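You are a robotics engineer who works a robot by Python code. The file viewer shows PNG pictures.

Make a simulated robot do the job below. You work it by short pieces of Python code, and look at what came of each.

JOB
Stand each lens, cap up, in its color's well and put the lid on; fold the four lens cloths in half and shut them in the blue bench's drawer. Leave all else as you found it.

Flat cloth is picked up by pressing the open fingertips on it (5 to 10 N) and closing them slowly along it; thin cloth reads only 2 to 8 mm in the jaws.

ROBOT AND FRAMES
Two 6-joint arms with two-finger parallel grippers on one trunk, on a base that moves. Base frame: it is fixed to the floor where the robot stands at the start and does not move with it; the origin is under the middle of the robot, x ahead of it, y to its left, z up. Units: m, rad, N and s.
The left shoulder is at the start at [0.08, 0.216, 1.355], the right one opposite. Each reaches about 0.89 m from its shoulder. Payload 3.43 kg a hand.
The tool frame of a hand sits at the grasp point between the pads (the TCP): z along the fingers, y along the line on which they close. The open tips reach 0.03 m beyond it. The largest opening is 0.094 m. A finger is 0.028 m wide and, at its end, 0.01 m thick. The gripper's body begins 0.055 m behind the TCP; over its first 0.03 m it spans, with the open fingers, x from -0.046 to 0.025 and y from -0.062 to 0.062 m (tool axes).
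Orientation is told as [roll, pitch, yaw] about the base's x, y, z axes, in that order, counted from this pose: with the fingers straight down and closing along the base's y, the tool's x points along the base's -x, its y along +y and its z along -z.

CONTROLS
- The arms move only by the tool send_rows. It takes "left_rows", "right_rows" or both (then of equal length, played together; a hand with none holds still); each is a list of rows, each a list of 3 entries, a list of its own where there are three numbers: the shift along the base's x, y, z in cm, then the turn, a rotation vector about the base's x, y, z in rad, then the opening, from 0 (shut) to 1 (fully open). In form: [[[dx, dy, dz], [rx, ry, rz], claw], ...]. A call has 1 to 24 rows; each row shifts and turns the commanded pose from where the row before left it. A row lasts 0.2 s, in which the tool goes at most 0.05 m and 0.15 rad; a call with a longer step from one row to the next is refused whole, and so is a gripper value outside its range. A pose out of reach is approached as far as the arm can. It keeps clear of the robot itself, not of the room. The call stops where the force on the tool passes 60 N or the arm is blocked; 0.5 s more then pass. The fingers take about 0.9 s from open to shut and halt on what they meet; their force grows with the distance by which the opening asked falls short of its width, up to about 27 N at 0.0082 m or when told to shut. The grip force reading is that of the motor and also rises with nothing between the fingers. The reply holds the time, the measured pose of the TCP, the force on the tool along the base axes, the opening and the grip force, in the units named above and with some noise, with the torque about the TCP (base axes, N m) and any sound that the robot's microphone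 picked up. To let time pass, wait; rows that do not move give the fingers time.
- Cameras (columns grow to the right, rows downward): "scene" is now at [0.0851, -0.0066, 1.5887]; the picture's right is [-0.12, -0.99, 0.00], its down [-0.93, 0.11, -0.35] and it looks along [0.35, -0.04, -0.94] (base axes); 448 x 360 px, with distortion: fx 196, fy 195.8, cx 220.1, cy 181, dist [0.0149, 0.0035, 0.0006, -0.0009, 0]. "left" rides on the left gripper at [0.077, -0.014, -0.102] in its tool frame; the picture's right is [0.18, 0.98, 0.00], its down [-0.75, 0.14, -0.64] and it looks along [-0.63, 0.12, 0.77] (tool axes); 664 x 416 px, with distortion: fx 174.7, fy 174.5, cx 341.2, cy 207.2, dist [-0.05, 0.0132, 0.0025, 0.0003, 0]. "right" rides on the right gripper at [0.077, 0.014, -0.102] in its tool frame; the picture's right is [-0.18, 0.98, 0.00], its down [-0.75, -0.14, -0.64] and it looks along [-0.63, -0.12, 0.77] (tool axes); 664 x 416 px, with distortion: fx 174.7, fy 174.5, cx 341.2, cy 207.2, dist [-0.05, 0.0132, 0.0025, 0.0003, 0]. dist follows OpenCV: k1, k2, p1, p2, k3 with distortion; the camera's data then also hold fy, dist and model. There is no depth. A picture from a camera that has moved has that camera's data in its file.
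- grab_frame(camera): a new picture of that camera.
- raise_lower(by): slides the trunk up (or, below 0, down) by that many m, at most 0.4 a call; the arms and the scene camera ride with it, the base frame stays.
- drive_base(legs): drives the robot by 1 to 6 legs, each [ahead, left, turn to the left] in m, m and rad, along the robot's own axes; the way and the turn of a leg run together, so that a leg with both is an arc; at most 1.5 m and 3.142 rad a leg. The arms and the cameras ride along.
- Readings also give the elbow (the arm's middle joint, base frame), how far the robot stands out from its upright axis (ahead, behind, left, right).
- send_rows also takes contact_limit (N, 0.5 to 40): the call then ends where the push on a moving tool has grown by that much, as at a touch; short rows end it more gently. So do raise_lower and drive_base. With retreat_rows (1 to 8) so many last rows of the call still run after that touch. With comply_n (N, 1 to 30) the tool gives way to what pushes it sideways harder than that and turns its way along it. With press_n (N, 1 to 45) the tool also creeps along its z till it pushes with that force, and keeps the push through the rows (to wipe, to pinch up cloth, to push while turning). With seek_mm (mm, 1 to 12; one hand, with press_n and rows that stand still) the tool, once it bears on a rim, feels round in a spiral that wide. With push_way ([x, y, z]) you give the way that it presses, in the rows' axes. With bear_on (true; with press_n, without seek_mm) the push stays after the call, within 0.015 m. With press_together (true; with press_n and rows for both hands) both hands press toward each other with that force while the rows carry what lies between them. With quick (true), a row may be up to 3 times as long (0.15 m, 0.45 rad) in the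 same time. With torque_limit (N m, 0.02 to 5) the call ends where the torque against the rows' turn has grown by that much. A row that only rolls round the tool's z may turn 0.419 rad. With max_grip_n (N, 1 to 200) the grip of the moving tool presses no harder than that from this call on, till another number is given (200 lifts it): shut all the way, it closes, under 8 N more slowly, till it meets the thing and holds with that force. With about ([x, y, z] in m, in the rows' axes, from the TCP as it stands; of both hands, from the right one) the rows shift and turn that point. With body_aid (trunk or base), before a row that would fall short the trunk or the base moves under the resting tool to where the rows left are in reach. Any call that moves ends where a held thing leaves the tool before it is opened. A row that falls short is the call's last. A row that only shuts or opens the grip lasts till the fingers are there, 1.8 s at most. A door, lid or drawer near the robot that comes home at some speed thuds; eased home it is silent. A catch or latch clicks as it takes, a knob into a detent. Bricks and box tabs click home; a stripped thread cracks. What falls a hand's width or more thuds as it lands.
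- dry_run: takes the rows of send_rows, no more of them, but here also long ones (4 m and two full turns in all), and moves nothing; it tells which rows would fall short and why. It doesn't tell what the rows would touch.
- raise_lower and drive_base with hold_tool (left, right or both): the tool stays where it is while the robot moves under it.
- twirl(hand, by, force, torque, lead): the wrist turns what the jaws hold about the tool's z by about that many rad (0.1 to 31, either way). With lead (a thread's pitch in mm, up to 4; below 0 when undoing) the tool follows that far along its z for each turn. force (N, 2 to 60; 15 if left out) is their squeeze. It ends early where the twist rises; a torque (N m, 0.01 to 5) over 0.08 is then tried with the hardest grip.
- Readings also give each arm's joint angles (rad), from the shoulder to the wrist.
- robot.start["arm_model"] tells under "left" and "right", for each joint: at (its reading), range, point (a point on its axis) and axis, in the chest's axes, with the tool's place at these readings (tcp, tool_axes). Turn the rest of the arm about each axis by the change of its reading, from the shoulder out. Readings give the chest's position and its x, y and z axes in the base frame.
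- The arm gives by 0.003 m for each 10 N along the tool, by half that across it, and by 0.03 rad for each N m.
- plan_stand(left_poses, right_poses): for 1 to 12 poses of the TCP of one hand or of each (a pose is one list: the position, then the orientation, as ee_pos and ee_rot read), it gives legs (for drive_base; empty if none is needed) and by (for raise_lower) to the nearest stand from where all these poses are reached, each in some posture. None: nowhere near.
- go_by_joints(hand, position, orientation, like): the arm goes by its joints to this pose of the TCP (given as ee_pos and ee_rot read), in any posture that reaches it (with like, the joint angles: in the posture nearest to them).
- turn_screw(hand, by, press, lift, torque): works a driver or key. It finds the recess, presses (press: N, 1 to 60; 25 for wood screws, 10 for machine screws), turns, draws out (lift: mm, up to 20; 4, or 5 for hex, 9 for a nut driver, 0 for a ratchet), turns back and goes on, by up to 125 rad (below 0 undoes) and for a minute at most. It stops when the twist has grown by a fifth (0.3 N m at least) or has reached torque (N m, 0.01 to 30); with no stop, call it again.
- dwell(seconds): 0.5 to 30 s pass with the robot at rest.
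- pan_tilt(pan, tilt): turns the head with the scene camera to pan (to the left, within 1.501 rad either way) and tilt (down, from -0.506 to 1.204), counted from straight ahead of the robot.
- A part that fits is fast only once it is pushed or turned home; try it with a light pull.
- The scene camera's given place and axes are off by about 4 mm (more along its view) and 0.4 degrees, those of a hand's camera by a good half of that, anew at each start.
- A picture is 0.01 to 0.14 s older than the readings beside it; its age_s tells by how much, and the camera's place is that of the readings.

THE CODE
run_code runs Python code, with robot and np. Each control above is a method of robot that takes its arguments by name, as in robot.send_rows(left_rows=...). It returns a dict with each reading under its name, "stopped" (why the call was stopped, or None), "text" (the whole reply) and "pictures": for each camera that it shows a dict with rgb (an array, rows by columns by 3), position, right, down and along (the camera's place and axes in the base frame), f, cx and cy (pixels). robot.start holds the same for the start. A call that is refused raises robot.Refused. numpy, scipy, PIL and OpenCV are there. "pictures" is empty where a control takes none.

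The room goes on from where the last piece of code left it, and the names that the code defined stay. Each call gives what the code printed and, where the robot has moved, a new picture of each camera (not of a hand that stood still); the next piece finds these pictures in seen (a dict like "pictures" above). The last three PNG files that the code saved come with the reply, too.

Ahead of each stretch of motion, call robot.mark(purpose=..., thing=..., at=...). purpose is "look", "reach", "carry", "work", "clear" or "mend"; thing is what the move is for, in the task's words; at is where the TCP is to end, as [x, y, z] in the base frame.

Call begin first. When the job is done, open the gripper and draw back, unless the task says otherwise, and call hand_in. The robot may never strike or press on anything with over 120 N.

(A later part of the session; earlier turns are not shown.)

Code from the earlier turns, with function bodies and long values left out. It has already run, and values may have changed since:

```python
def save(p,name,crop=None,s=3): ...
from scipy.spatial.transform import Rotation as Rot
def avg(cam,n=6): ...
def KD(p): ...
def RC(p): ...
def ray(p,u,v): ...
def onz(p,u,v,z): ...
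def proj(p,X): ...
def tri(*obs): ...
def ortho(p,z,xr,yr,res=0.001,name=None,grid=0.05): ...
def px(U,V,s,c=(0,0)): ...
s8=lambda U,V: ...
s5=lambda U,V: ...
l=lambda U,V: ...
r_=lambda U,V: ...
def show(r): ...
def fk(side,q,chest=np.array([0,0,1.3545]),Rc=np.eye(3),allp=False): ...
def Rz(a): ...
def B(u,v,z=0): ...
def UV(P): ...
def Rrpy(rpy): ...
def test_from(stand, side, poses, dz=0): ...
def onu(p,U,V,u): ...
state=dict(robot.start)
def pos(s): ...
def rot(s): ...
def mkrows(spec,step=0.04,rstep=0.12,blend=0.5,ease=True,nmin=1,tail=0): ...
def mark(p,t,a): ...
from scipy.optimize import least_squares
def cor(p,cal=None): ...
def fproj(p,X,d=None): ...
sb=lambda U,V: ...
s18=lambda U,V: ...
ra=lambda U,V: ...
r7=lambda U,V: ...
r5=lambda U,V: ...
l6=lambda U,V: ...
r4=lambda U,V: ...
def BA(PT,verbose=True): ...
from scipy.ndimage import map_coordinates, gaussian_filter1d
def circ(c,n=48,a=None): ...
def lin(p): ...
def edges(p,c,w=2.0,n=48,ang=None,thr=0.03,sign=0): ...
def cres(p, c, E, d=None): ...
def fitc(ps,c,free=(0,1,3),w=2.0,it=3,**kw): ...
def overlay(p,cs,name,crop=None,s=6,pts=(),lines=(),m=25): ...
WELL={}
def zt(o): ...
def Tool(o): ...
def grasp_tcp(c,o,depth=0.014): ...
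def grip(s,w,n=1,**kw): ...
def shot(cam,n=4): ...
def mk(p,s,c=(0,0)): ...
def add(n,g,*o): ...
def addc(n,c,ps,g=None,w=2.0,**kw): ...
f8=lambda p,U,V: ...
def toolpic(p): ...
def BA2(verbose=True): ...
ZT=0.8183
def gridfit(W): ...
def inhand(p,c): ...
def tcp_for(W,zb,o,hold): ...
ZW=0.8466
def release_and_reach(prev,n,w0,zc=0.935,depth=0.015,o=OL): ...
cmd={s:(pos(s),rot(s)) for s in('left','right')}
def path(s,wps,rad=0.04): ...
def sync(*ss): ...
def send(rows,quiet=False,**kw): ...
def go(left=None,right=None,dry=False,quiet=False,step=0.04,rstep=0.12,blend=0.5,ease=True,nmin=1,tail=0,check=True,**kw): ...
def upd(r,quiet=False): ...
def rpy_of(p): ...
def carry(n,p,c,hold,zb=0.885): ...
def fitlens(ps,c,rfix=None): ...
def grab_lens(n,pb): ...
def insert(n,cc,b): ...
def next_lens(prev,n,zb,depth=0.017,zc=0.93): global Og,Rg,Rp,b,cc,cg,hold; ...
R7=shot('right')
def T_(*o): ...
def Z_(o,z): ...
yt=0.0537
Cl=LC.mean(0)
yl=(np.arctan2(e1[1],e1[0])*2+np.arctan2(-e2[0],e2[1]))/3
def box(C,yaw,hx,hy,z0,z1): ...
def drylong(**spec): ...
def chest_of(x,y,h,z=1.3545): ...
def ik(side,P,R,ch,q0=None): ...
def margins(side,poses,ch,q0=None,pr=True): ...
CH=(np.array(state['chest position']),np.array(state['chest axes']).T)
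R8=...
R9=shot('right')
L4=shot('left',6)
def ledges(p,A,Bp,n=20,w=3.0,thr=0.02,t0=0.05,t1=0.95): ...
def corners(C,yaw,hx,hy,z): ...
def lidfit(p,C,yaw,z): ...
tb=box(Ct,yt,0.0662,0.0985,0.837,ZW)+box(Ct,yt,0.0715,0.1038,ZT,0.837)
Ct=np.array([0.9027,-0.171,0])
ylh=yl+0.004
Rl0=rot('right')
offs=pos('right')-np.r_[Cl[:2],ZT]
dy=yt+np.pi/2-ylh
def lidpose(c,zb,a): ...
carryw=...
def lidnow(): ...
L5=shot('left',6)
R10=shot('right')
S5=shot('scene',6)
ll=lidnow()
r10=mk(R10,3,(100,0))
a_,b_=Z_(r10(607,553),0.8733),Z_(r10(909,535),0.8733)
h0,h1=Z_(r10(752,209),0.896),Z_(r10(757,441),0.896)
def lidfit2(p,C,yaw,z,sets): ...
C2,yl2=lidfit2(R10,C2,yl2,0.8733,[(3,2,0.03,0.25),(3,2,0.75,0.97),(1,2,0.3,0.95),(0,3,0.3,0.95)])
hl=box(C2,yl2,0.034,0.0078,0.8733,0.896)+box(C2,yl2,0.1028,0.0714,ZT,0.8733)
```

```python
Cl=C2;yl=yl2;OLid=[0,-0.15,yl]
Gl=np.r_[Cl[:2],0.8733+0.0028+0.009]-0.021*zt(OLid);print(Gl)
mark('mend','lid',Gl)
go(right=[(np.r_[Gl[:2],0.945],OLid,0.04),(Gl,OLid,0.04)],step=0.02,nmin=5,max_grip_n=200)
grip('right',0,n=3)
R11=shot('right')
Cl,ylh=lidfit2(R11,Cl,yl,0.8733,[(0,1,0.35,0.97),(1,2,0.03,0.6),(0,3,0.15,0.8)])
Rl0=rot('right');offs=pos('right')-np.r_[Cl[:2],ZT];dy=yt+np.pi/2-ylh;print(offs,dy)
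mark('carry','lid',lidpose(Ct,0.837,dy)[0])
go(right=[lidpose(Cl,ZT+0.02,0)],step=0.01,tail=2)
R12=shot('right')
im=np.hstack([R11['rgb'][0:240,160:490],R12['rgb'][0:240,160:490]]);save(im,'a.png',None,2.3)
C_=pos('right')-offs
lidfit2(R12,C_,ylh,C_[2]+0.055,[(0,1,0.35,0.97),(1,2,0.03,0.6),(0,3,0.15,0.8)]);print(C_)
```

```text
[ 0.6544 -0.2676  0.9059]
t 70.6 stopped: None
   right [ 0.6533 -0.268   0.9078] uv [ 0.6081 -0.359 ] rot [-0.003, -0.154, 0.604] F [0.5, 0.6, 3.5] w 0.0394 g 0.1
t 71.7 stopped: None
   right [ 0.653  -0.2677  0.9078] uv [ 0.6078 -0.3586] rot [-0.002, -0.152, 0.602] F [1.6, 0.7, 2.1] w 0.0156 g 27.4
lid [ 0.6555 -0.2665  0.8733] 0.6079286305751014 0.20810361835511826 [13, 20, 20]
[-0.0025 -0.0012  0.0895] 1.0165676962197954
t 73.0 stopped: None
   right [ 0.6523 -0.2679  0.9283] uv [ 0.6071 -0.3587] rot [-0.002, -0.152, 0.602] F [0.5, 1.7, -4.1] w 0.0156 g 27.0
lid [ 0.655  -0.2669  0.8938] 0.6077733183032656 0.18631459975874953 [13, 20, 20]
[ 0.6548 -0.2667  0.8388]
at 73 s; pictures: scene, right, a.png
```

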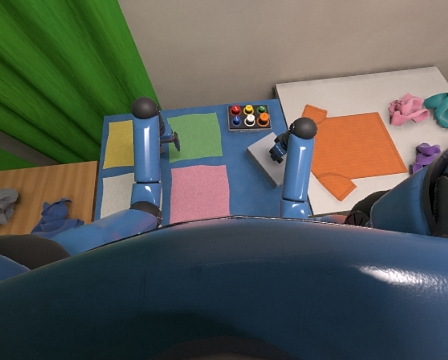

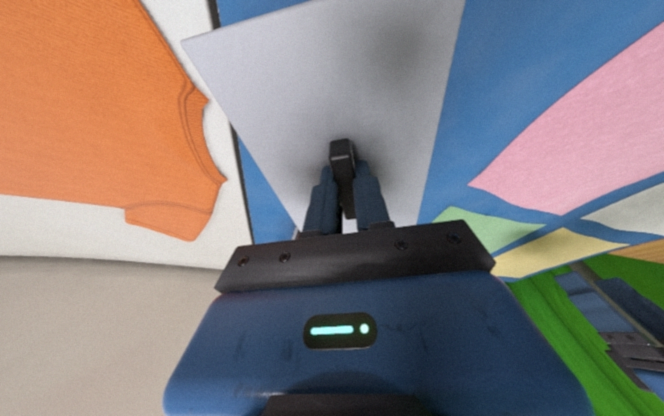

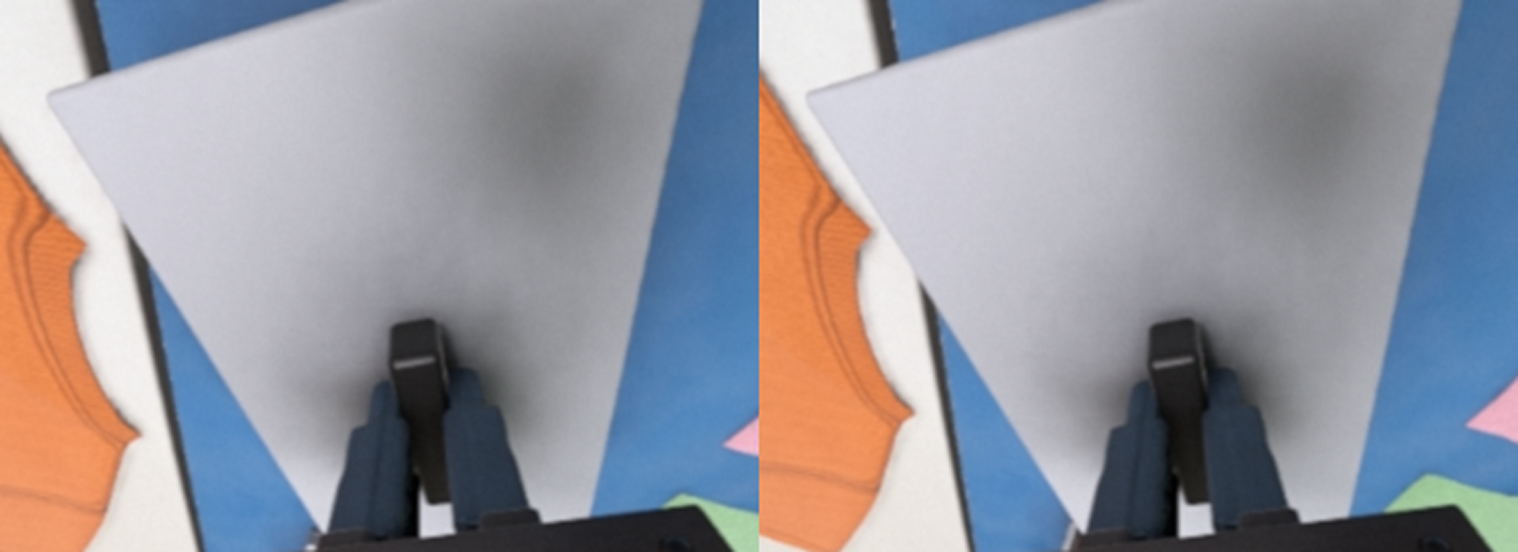

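```python
carryw=[lidpose([0.675,-0.255],0.87,dy*0.2),lidpose([0.72,-0.235],0.895,dy*0.45),lidpose([0.82,-0.2],0.899,dy*0.85),lidpose(Ct,0.898,dy),lidpose(Ct,0.852,dy)]
margins('right',carryw,(np.array(state['chest position']),CH[1]))
r=go(right=carryw,step=0.021,rstep=0.08,blend=0.4,tail=1)
L5=shot('left',6);R10=shot('right');S5=shot('scene',6);ll=lidnow()
if not r['stopped']:
    overlay(L5,[],'a.png',(0,140,200,300),7,lines=ll)
    overlay(R10,[],'b.png',(100,0,600,260),3,lines=ll+tb[:2]+tb[6:8])
```

```text
[ 0.629 -0.351  0.959] [ 0.22  0.08  0.    1.98  0.13 -1.96 -0.84] err 0.000 margin 0.05 j5
[ 0.677 -0.338  0.984] [ 0.18  0.24  0.    1.86  0.15 -2.02 -1.03] err 0.000 margin -0.01 j5
[ 0.782 -0.318  0.988] [ 0.11  0.54  0.    1.4   0.16 -1.91 -1.39] err 0.000 margin 0.10 j5
[ 0.868 -0.301  0.987] [ 0.07  0.85  0.    0.83  0.15 -1.67 -1.53] err 0.000 margin 0.34 j5
[ 0.868 -0.301  0.941] [ 0.07  0.87  0.    0.64  0.15 -1.51 -1.56] err 0.000 margin 0.50 j5
t 77.9 stopped: None
   right [ 0.9016 -0.1735  0.9424] uv [ 0.8674 -0.3011] rot [-0.002, -0.152, 1.614] F [-0.4, 0.5, -4.5] w 0.0156 g 27.4
lid bottom centre [ 0.9019 -0.1707  0.8529] yaw-tray -0.004567696219795497 up [0. 0. 1.]
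a.png crop (0, 140, 200, 300) s 7
b.png crop (100, 0, 600, 260) s 3
at 78 s; pictures: scene, right, a.png, b.png
```

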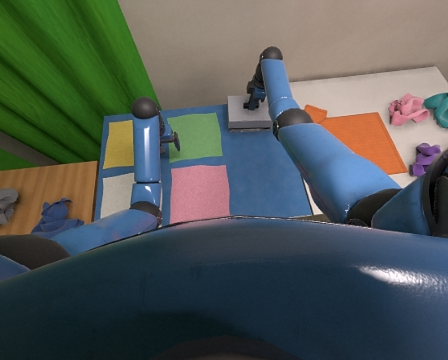

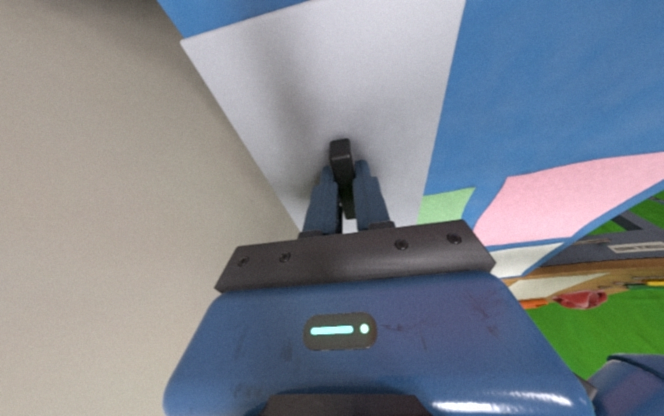

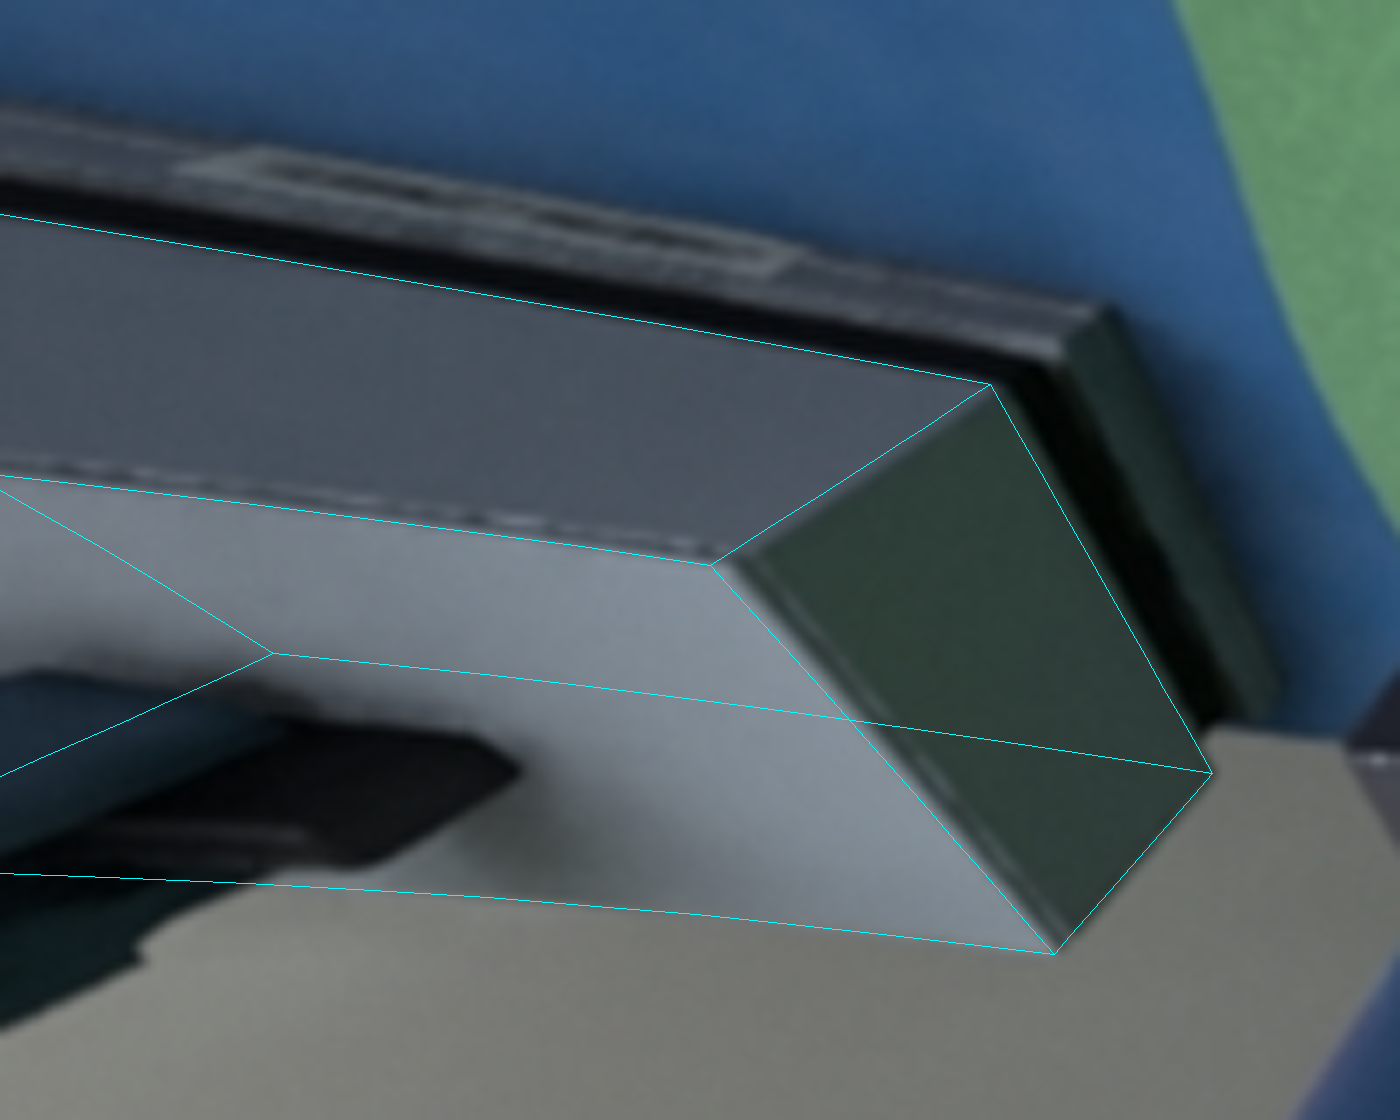

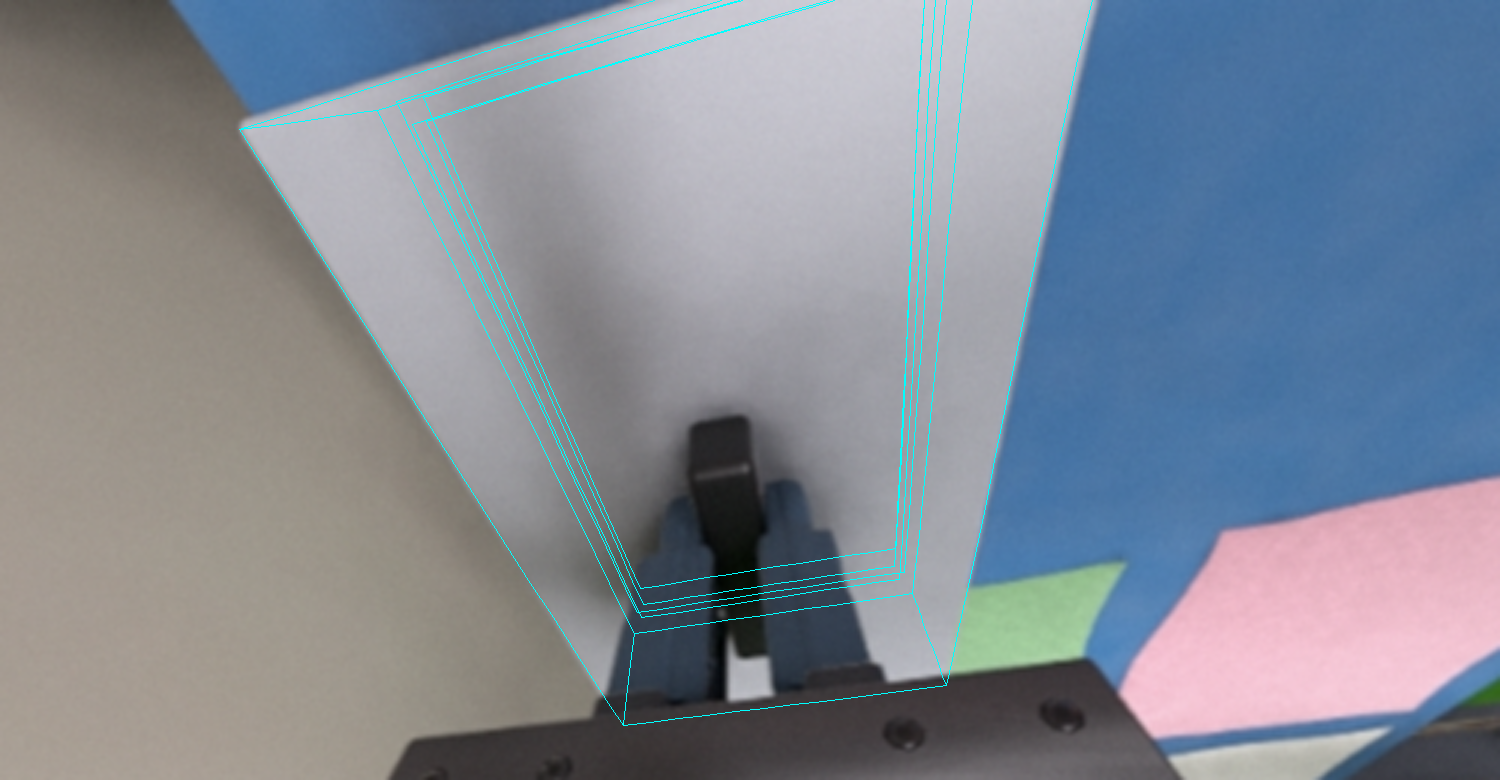

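```python
l5=mk(L5,7,(0,140))
def tf(o,z): return ((Z_(o,z)-Ct)@Rz(yt))[:2]
zb=0.8529
print('lid NL bot',tf(l5(992,389),zb),'FL bot',tf(l5(1214,773),zb),'front far pt',tf(l5(0,216),zb))
print('ledge NL',tf(l5(1057,343),0.837),'FL',tf(l5(1252,726),0.837),'front far',tf(l5(0,153),0.837))
print('foam NL',tf(l5(1000,378),ZW),'FL',tf(l5(1207,737),ZW))
C_=pos('right')-rot('right')@Rl0.T@offs
c_,y_=lidfit2(R10,C_,yt+np.pi/2,C_[2]+0.055,[(0,1,0.35,0.97),(1,2,0.03,0.6),(0,3,0.15,0.8)]);print((c_-Ct)[:2]*1000,y_-yt-np.pi/2)
save(L5,'a.png',(100,160,200,290),10)
overlay(S5,[],'b.png',(215,80,290,140),14,lines=ll[:1]+tb[6:8])
print(cmd['right'][0]-pos('right'),Rot.from_matrix(cmd['right'][1]@rot('right').T).as_rotvec())
```

```text
lid NL bot [-0.0701  0.1032] FL bot [0.071  0.1033] front far pt [-0.0719 -0.0406]
ledge NL [-0.0716  0.1042] FL [0.0697 0.1035] front far [-0.0721 -0.0584]
foam NL [-0.0672  0.0986] FL [0.0633 0.0996]
lid [ 0.9018 -0.1717  0.9079] 1.6240800601007557 0.23881923359569956 [13, 19, 20]
[-0.9096 -0.7098] -0.0004162666941409654
b.png crop (215, 80, 290, 140) s 14
[ 0.0008 -0.0003 -0.0009] [ 0.     -0.      0.0046]
at 78 s; pictures: a.png, b.png
```

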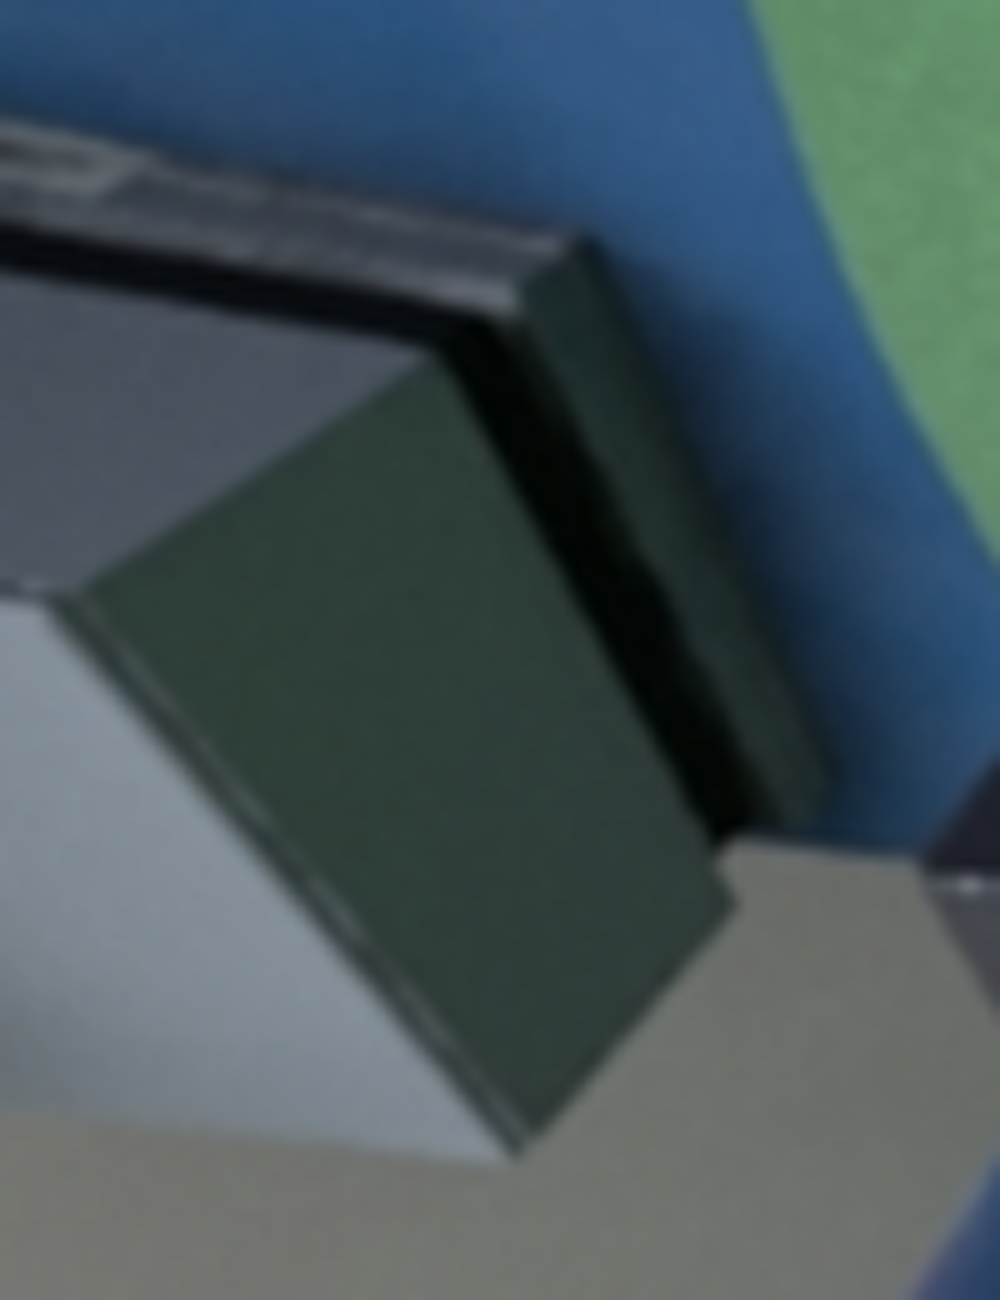

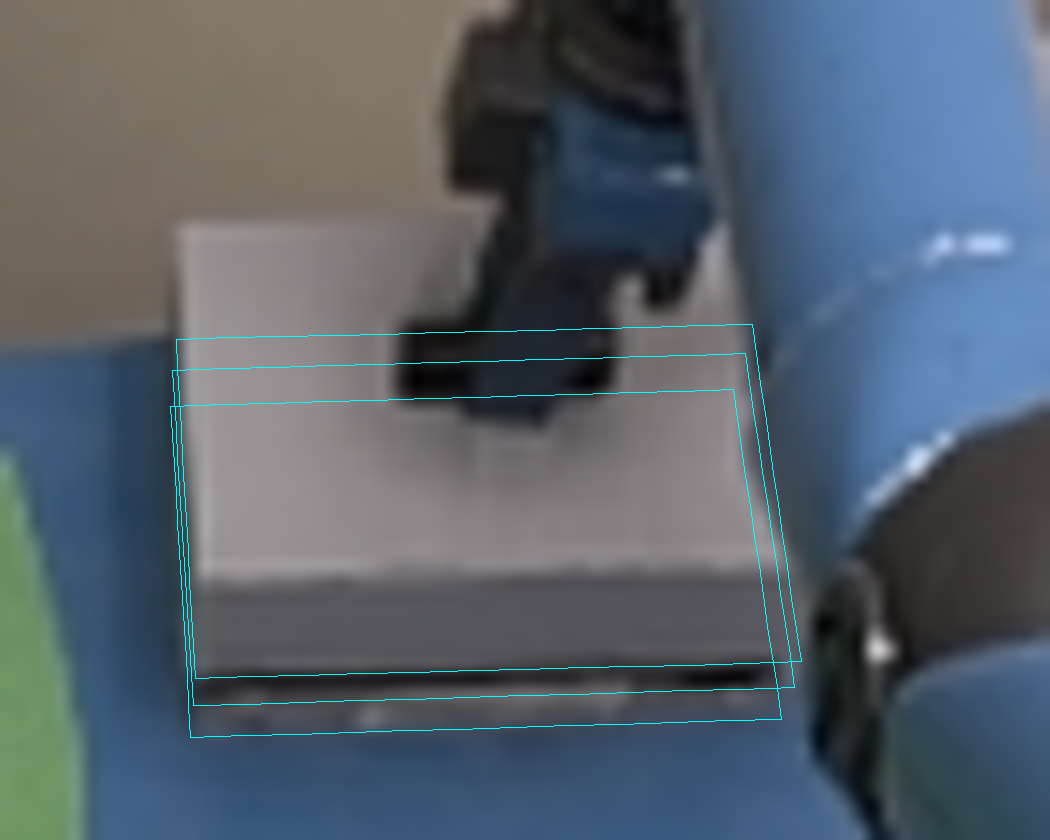

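```python
P,R=cmd['right'];d=np.array([-0.0004,0.0005,0])
r=go(right=[(P+d+[0,0,-0.002],R),(P+d+[0,0,-0.0185],R)],step=0.003,blend=0.1,ease=False,tail=2,contact_limit=9)
ll=lidnow();print(state['right_ft_torque'])
L6=shot('left',6);save(L6,'a.png',(0,140,200,300),7)
```

```text
t 79.7 stopped: stopped in row 6 (right hand): the force on the tool changed by as much as was asked; the commanded pose now lies on the row's line, as far along as the tool got
  * stopped in row 6 (right hand): the force on the tool changed by as much as was asked; the commanded pose now lies on the row's line, as far along as the tool got
   right [ 0.9019 -0.1736  0.9325] uv [ 0.8677 -0.3012] rot [-0.002, -0.143, 1.614] F [0.9, 1.4, -3.1] w 0.0156 g 27.2
lid bottom centre [ 0.9023 -0.1716  0.843 ] yaw-tray -0.004567456107779672 up [-0.0004  0.009   1.    ]
[-0.25, 0.25, 0.12]
at 80 s; pictures: scene, right, a.png
```

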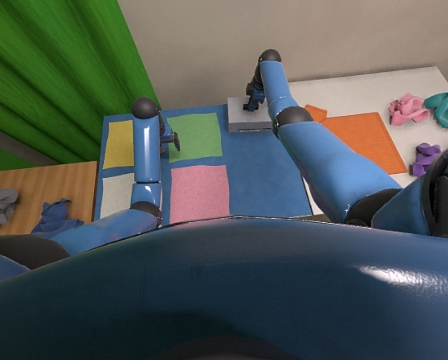

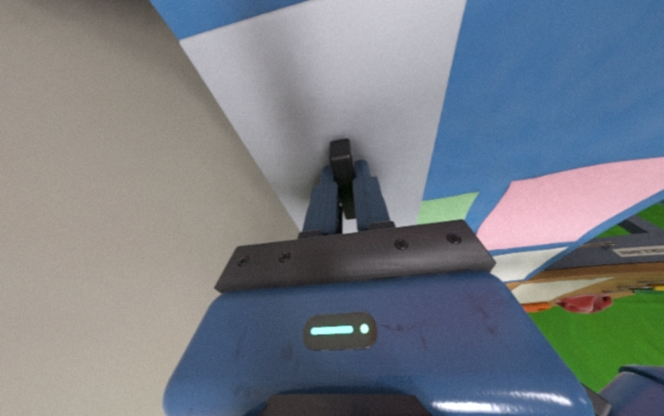

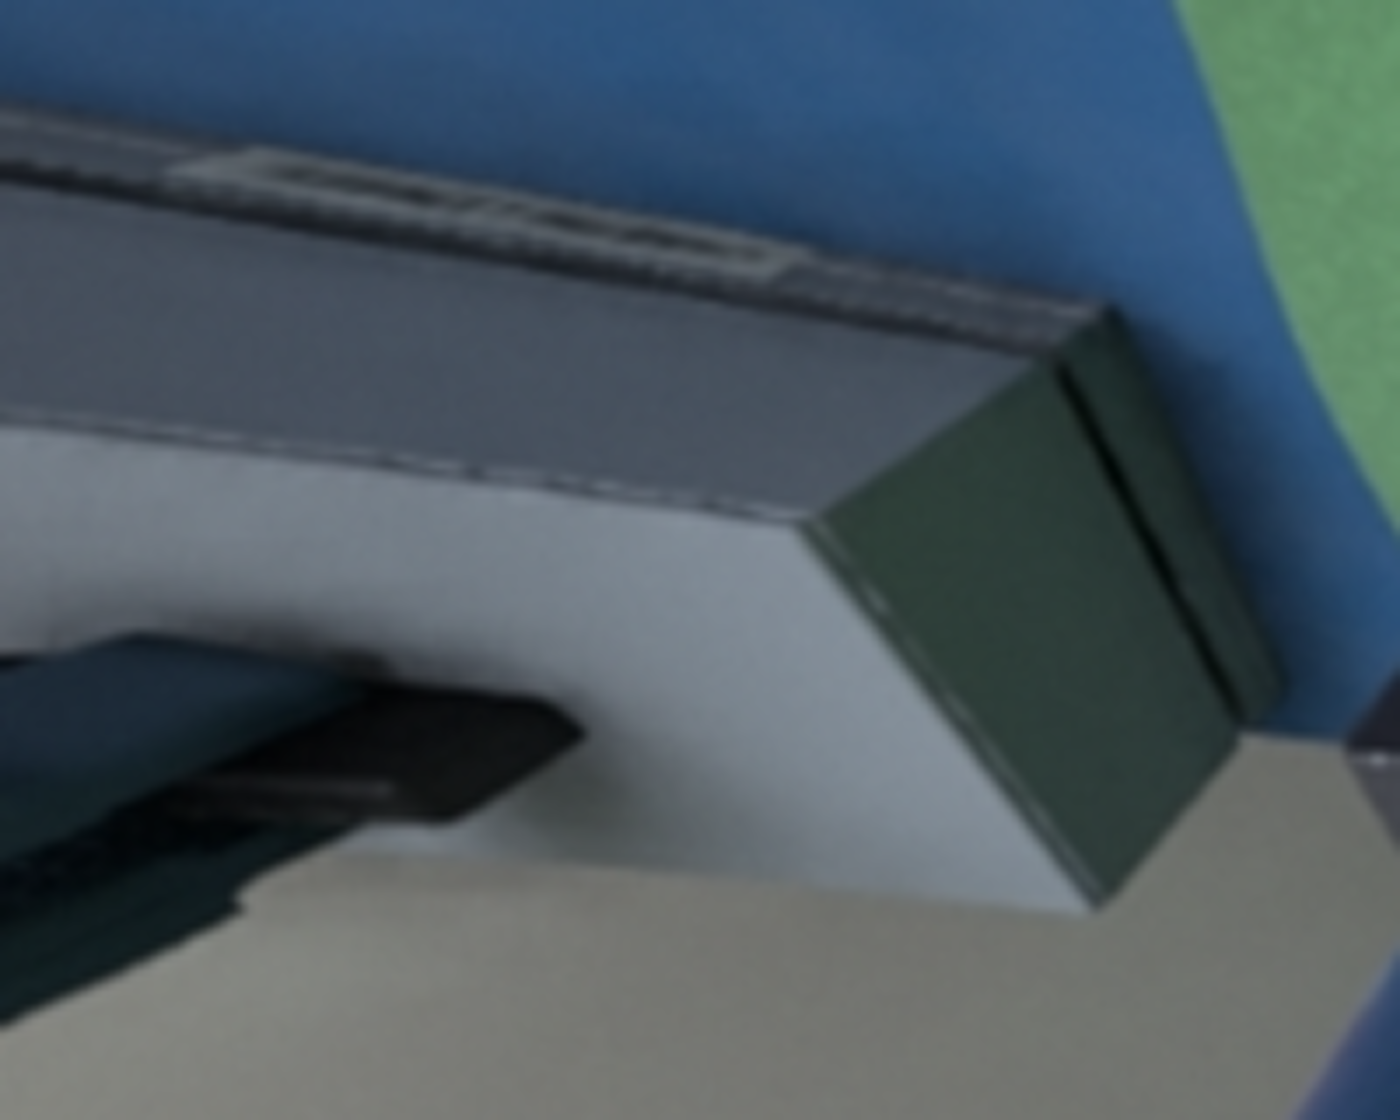

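```python
R13=shot('right',6);S6=shot('scene',10)
def lidc(x):
    ax=Rz(yt)@Rot.from_rotvec(x[3:6]).as_matrix();C=Ct+Rz(yt)@x[:3]
    return {nm+lv:C+ax@[a*0.0714,b*0.1028,h] for nm,a,b in(('NL',-1,1),('NR',-1,-1),('FR',1,-1),('FL',1,1)) for lv,h in(('b',0),('t',0.055))}
def lres(p,A,Bp,E):
    X=np.linspace(A,Bp,200);uv=fproj(p,X);i=np.clip(((E[:,None]-uv[None])**2).sum(-1).argmin(1),1,198)
    t=uv[i+1]-uv[i-1];t/=np.linalg.norm(t,axis=1)[:,None];e=E-uv[i];return e[:,0]*t[:,1]-e[:,1]*t[:,0]
def lid6(Lp,Rp_,x):
    x=np.array(x,float)
    sets=[(Lp,'NLb','NRb',0.03,0.7,1.5),(Lp,'NLb','FLb',.05,.95,1.5),(Lp,'FLb','FLt',.1,.9,3),(Lp,'NLb','NLt',.1,.9,2),(Lp,'FLt','FRt',0.02,0.4,3),(Lp,'NLt','FLt',.05,.95,2),
          (Rp_,'FRt','NRt',.03,.6,4),(Rp_,'FRt','FLt',.03,.6,4),(Rp_,'NRt','NLt',.15,.8,4)]
    for it in range(3):
        c=lidc(x);ob=[(p,a,b,ledges(p,c[a],c[b],t0=t0,t1=t1,w=w,thr=0.008)) for p,a,b,t0,t1,w in sets]
        def res(x):
            c=lidc(x);return np.concatenate([lres(p,c[a],c[b],E) for p,a,b,E in ob if len(E)])
        s=least_squares(res,x,loss='cauchy',f_scale=0.5,x_scale=[.001]*3+[.01]*3);x=s.x
    c=lidc(x);print(x,[(a+b,len(E),round(float(np.median(lres(p,c[a],c[b],E))),1)) for p,a,b,E in ob if len(E)])
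    print({k:np.round((v-Ct)@Rz(yt),4).tolist() for k,v in c.items() if k[2]=='b'});return x
xa=lid6(L5,R10,[0,0,0.853,0,0,0]);xb=lid6(L6,R13,[0,0,0.844,-0.02,0,0])
c=lidc(xb);ll=[[c[k+l] for k in('NL','NR','FR','FL','NL')] for l in 'bt']
overlay(L6,[],'a.png',(0,140,200,300),7,lines=ll)
save(S6,'b.png',(215,80,290,140),14)
save(np.hstack([R10['rgb'][0:240,140:490],R13['rgb'][0:240,140:490]]),'c.png',None,2.2)
```

```text
[-0.0008  0.0017  0.8533 -0.0086 -0.0043 -0.0108] [('NLbNRb', 19, -0.1), ('NLbFLb', 20, 0.4), ('FLbFLt', 20, -0.0), ('NLbNLt', 20, 0.1), ('FLtFRt', 20, -0.1), ('NLtFLt', 20, -0.1), ('FRtNRt', 16, 6.8), ('FRtFLt', 20, -0.1), ('NRtNLt', 20, 0.2)]
{'NLb': [-0.0711, 0.1053, 0.8521], 'NRb': [-0.0733, -0.1003, 0.8539], 'FRb': [0.0695, -0.1019, 0.8545], 'FLb': [0.0717, 0.1037, 0.8527]}
[-0.0006  0.0004  0.8437 -0.0207  0.0039 -0.0154] [('NLbNRb', 20, 0.3), ('NLbFLb', 20, 0.4), ('FLbFLt', 20, 0.2), ('NLbNLt', 20, -0.0), ('FLtFRt', 20, 0.2), ('NLtFLt', 20, 0.0), ('FRtNRt', 17, 2.6), ('FRtFLt', 20, 0.1), ('NRtNLt', 20, 0.2)]
{'NLb': [-0.0705, 0.1042, 0.8418], 'NRb': [-0.0736, -0.1013, 0.8461], 'FRb': [0.0692, -0.1035, 0.8455], 'FLb': [0.0723, 0.102, 0.8413]}
a.png crop (0, 140, 200, 300) s 7
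at 80 s; pictures: a.png, b.png, c.png
```

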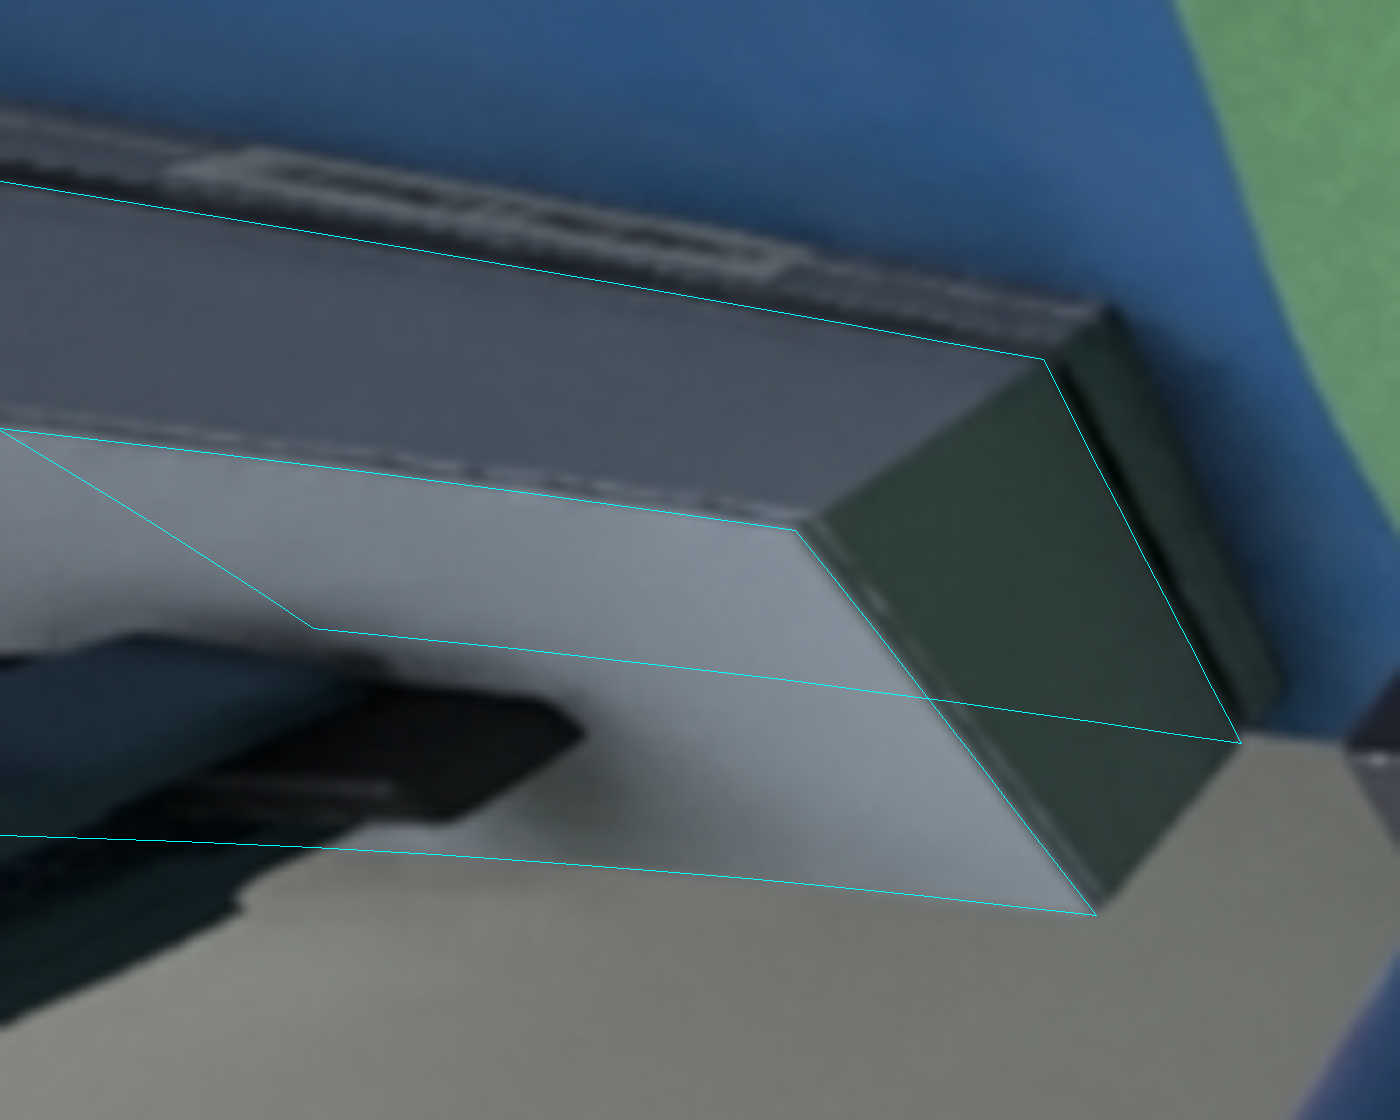

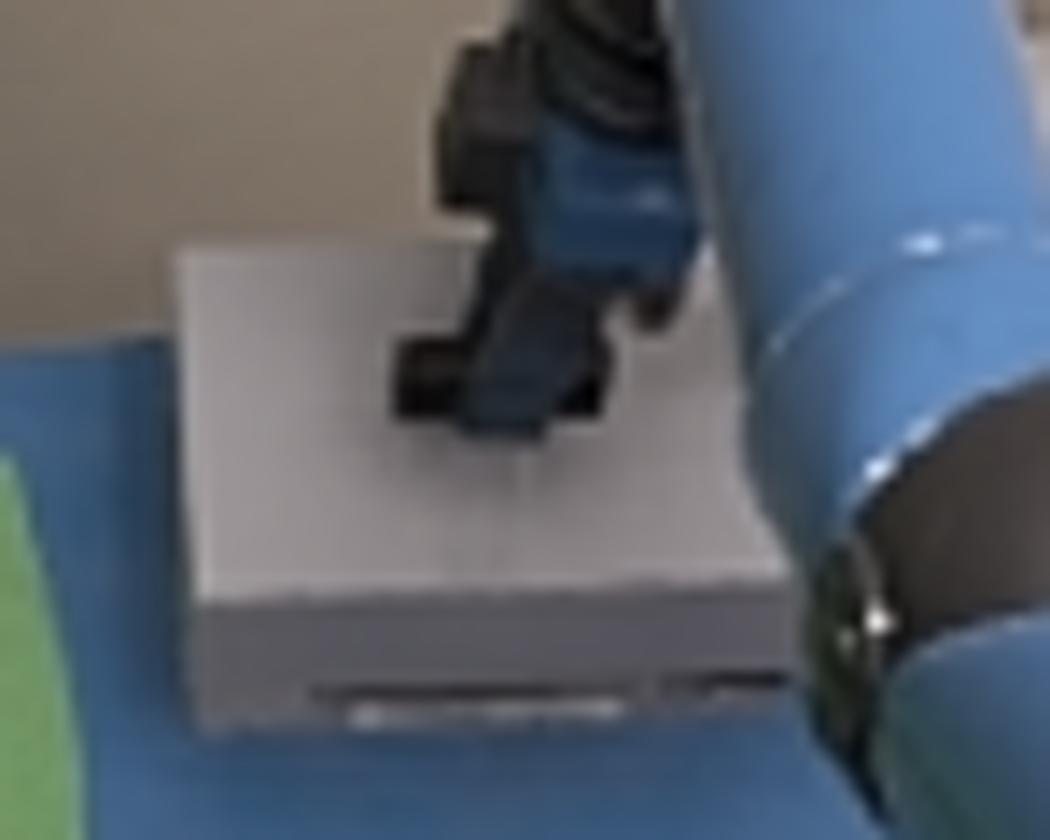

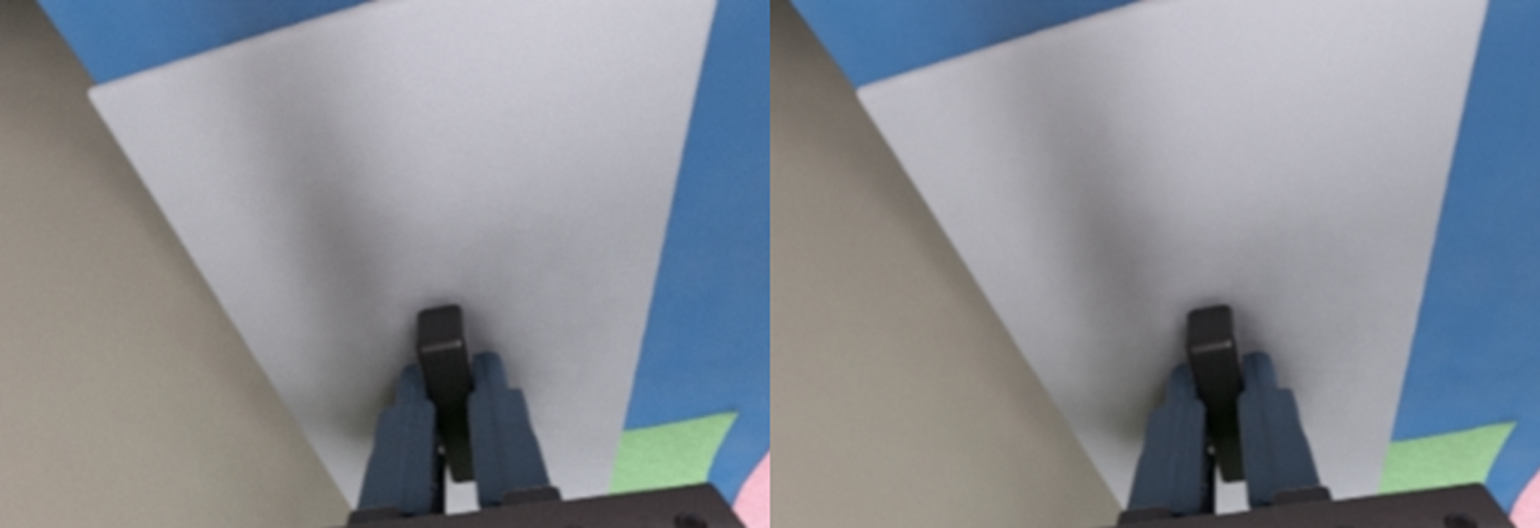

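```python
rows=[[[0.03,-0.07,0.08],[0,0,0.004],0],[[0.02,-0.06,0.0],[0,0,0.003],0],[[0,0,0],[0,0,0],0]]+[[[0,0,-0.2],[0,0,0],0]]*5+[[[0,0,0],[0,0,0],0]]*2
r=send(dict(right_rows=rows),contact_limit=10)
lidnow();print(state['right_ft_torque'])
L6=shot('left',6);R13=shot('right',6);save(L6,'a.png',(0,140,200,300),7)
xb=lid6(L6,R13,[0,0,pos('right')[2]-0.089,-0.01,0,0])
```

```text
t 81.8 stopped: None
   right [ 0.9018 -0.1746  0.9259] uv [ 0.8674 -0.3022] rot [-0.002, -0.157, 1.623] F [1.9, -0.5, 0.1] w 0.0156 g 26.7
lid bottom centre [ 0.9021 -0.1714  0.8364] yaw-tray 0.004432377887122557 up [ 0.0003 -0.005   1.    ]
[0.15, 0.39, 0.01]
[-0.0003 -0.0012  0.8365 -0.0116 -0.0054 -0.0115] [('NLbNRb', 19, -0.7), ('NLbFLb', 15, 0.6), ('FLbFLt', 20, 0.8), ('NLbNLt', 20, 0.1), ('FLtFRt', 20, 0.1), ('NLtFLt', 20, 0.0), ('FRtNRt', 15, 0.5), ('FRtFLt', 20, -0.1), ('NRtNLt', 20, 0.6)]
{'NLb': [-0.0705, 0.1024, 0.8349], 'NRb': [-0.0729, -0.1031, 0.8373], 'FRb': [0.0699, -0.1048, 0.8381], 'FLb': [0.0722, 0.1008, 0.8357]}
at 82 s; pictures: scene, right, a.png
```

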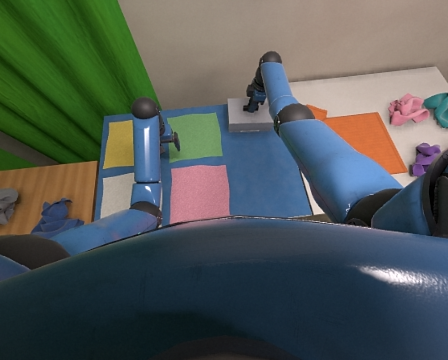

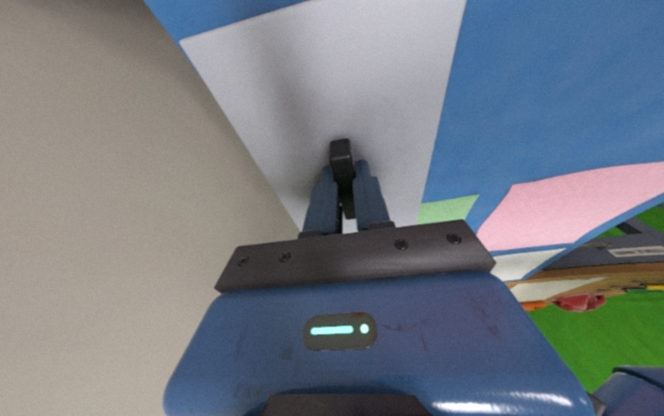

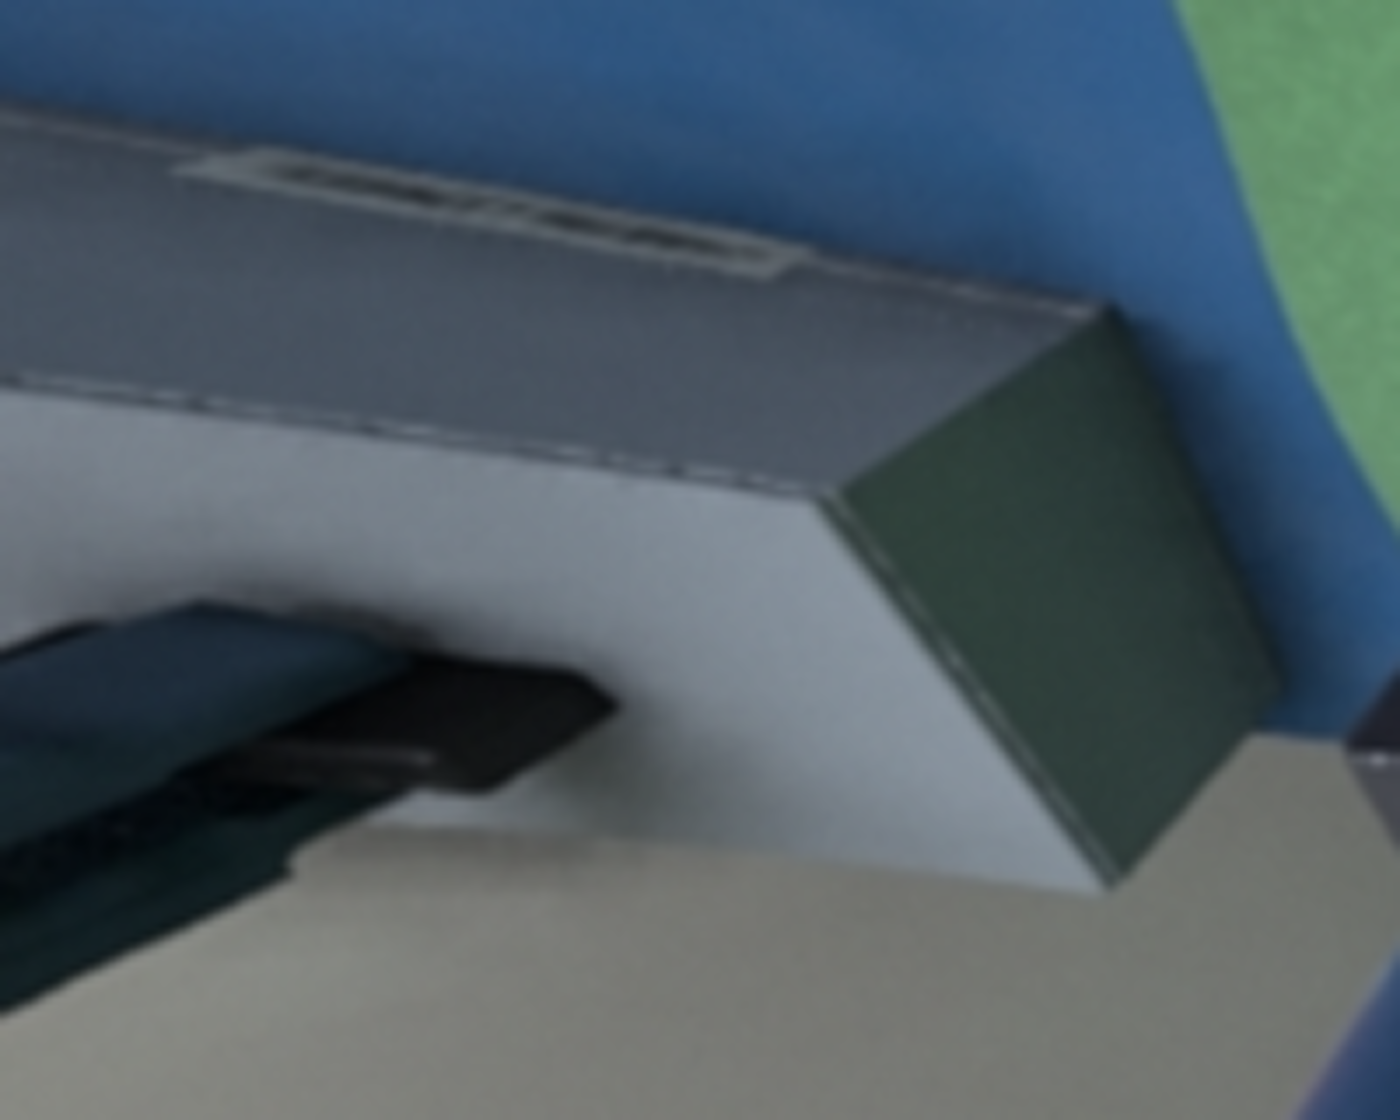

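```python
mark('work','lid',pos('right'))
r=send(dict(right_rows=[[[0,0,0],[0,0,0],0]]*5),press_n=35,push_way=[0,0,-1])
print(r['text'])
L7=shot('left',6);save(np.hstack([L6['rgb'][140:300,0:200],L7['rgb'][140:300,0:200]]),'a.png',None,4)
```

```text
t 83.0 stopped: None
   right [ 0.9018 -0.1746  0.9259] uv [ 0.8674 -0.3022] rot [-0.005, -0.157, 1.623] F [-7.2, -2.4, 35.0] w 0.0156 g 27.0
clock: 83.0
left_ee_pos: [0.6622, 0.19, 0.9562]
left_ee_rot: [-0.002, -0.005, 0.138]
left_ft_force: [0.5, -0.4, 0.5]
left_mean force: [0.54, -0.34, 0.5]
left_ft_torque: [0.05, -0.01, 0.16]
left_width: 0.094
left_finger_force: 0.1
left_joint angles: [-0.115, 0.269, 0.0, 1.714, 0.0, -1.983, 0.117]
left_elbow: [0.361, 0.183, 1.066]
right_ee_pos: [0.9018, -0.1746, 0.9259]
right_ee_rot: [-0.005, -0.157, 1.623]
right_ft_force: [-7.2, -2.4, 35.0]
right_mean force: [-1.41, -1.6, 21.66]
right_ft_torque: [0.06, 0.76, 0.03]
right_width: 0.0156
right_finger_force: 27.0
right_joint angles: [0.073, 0.97, 0.0, 0.377, 0.162, -1.349, -1.593]
right_elbow: [0.607, -0.226, 1.231]
right joints allow a turn about the tool's z of: [4.538, -1.396]
trunk travel left (down, up): [-0.736, 0.104]
robot x, y, heading: [0.1802, -0.0458, 0.134]
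stands out: [0.75, 0.38, 0.35, 0.35]
chest position: [0.1722, -0.0437, 1.4049]
chest axes: [[0.9906, 0.1368, 0.0055], [-0.1368, 0.9906, -0.0013], [-0.0056, 0.0005, 1.0]]
head pan, tilt: [-0.12, 1.215]
at 83 s; pictures: scene, left, a.png
```

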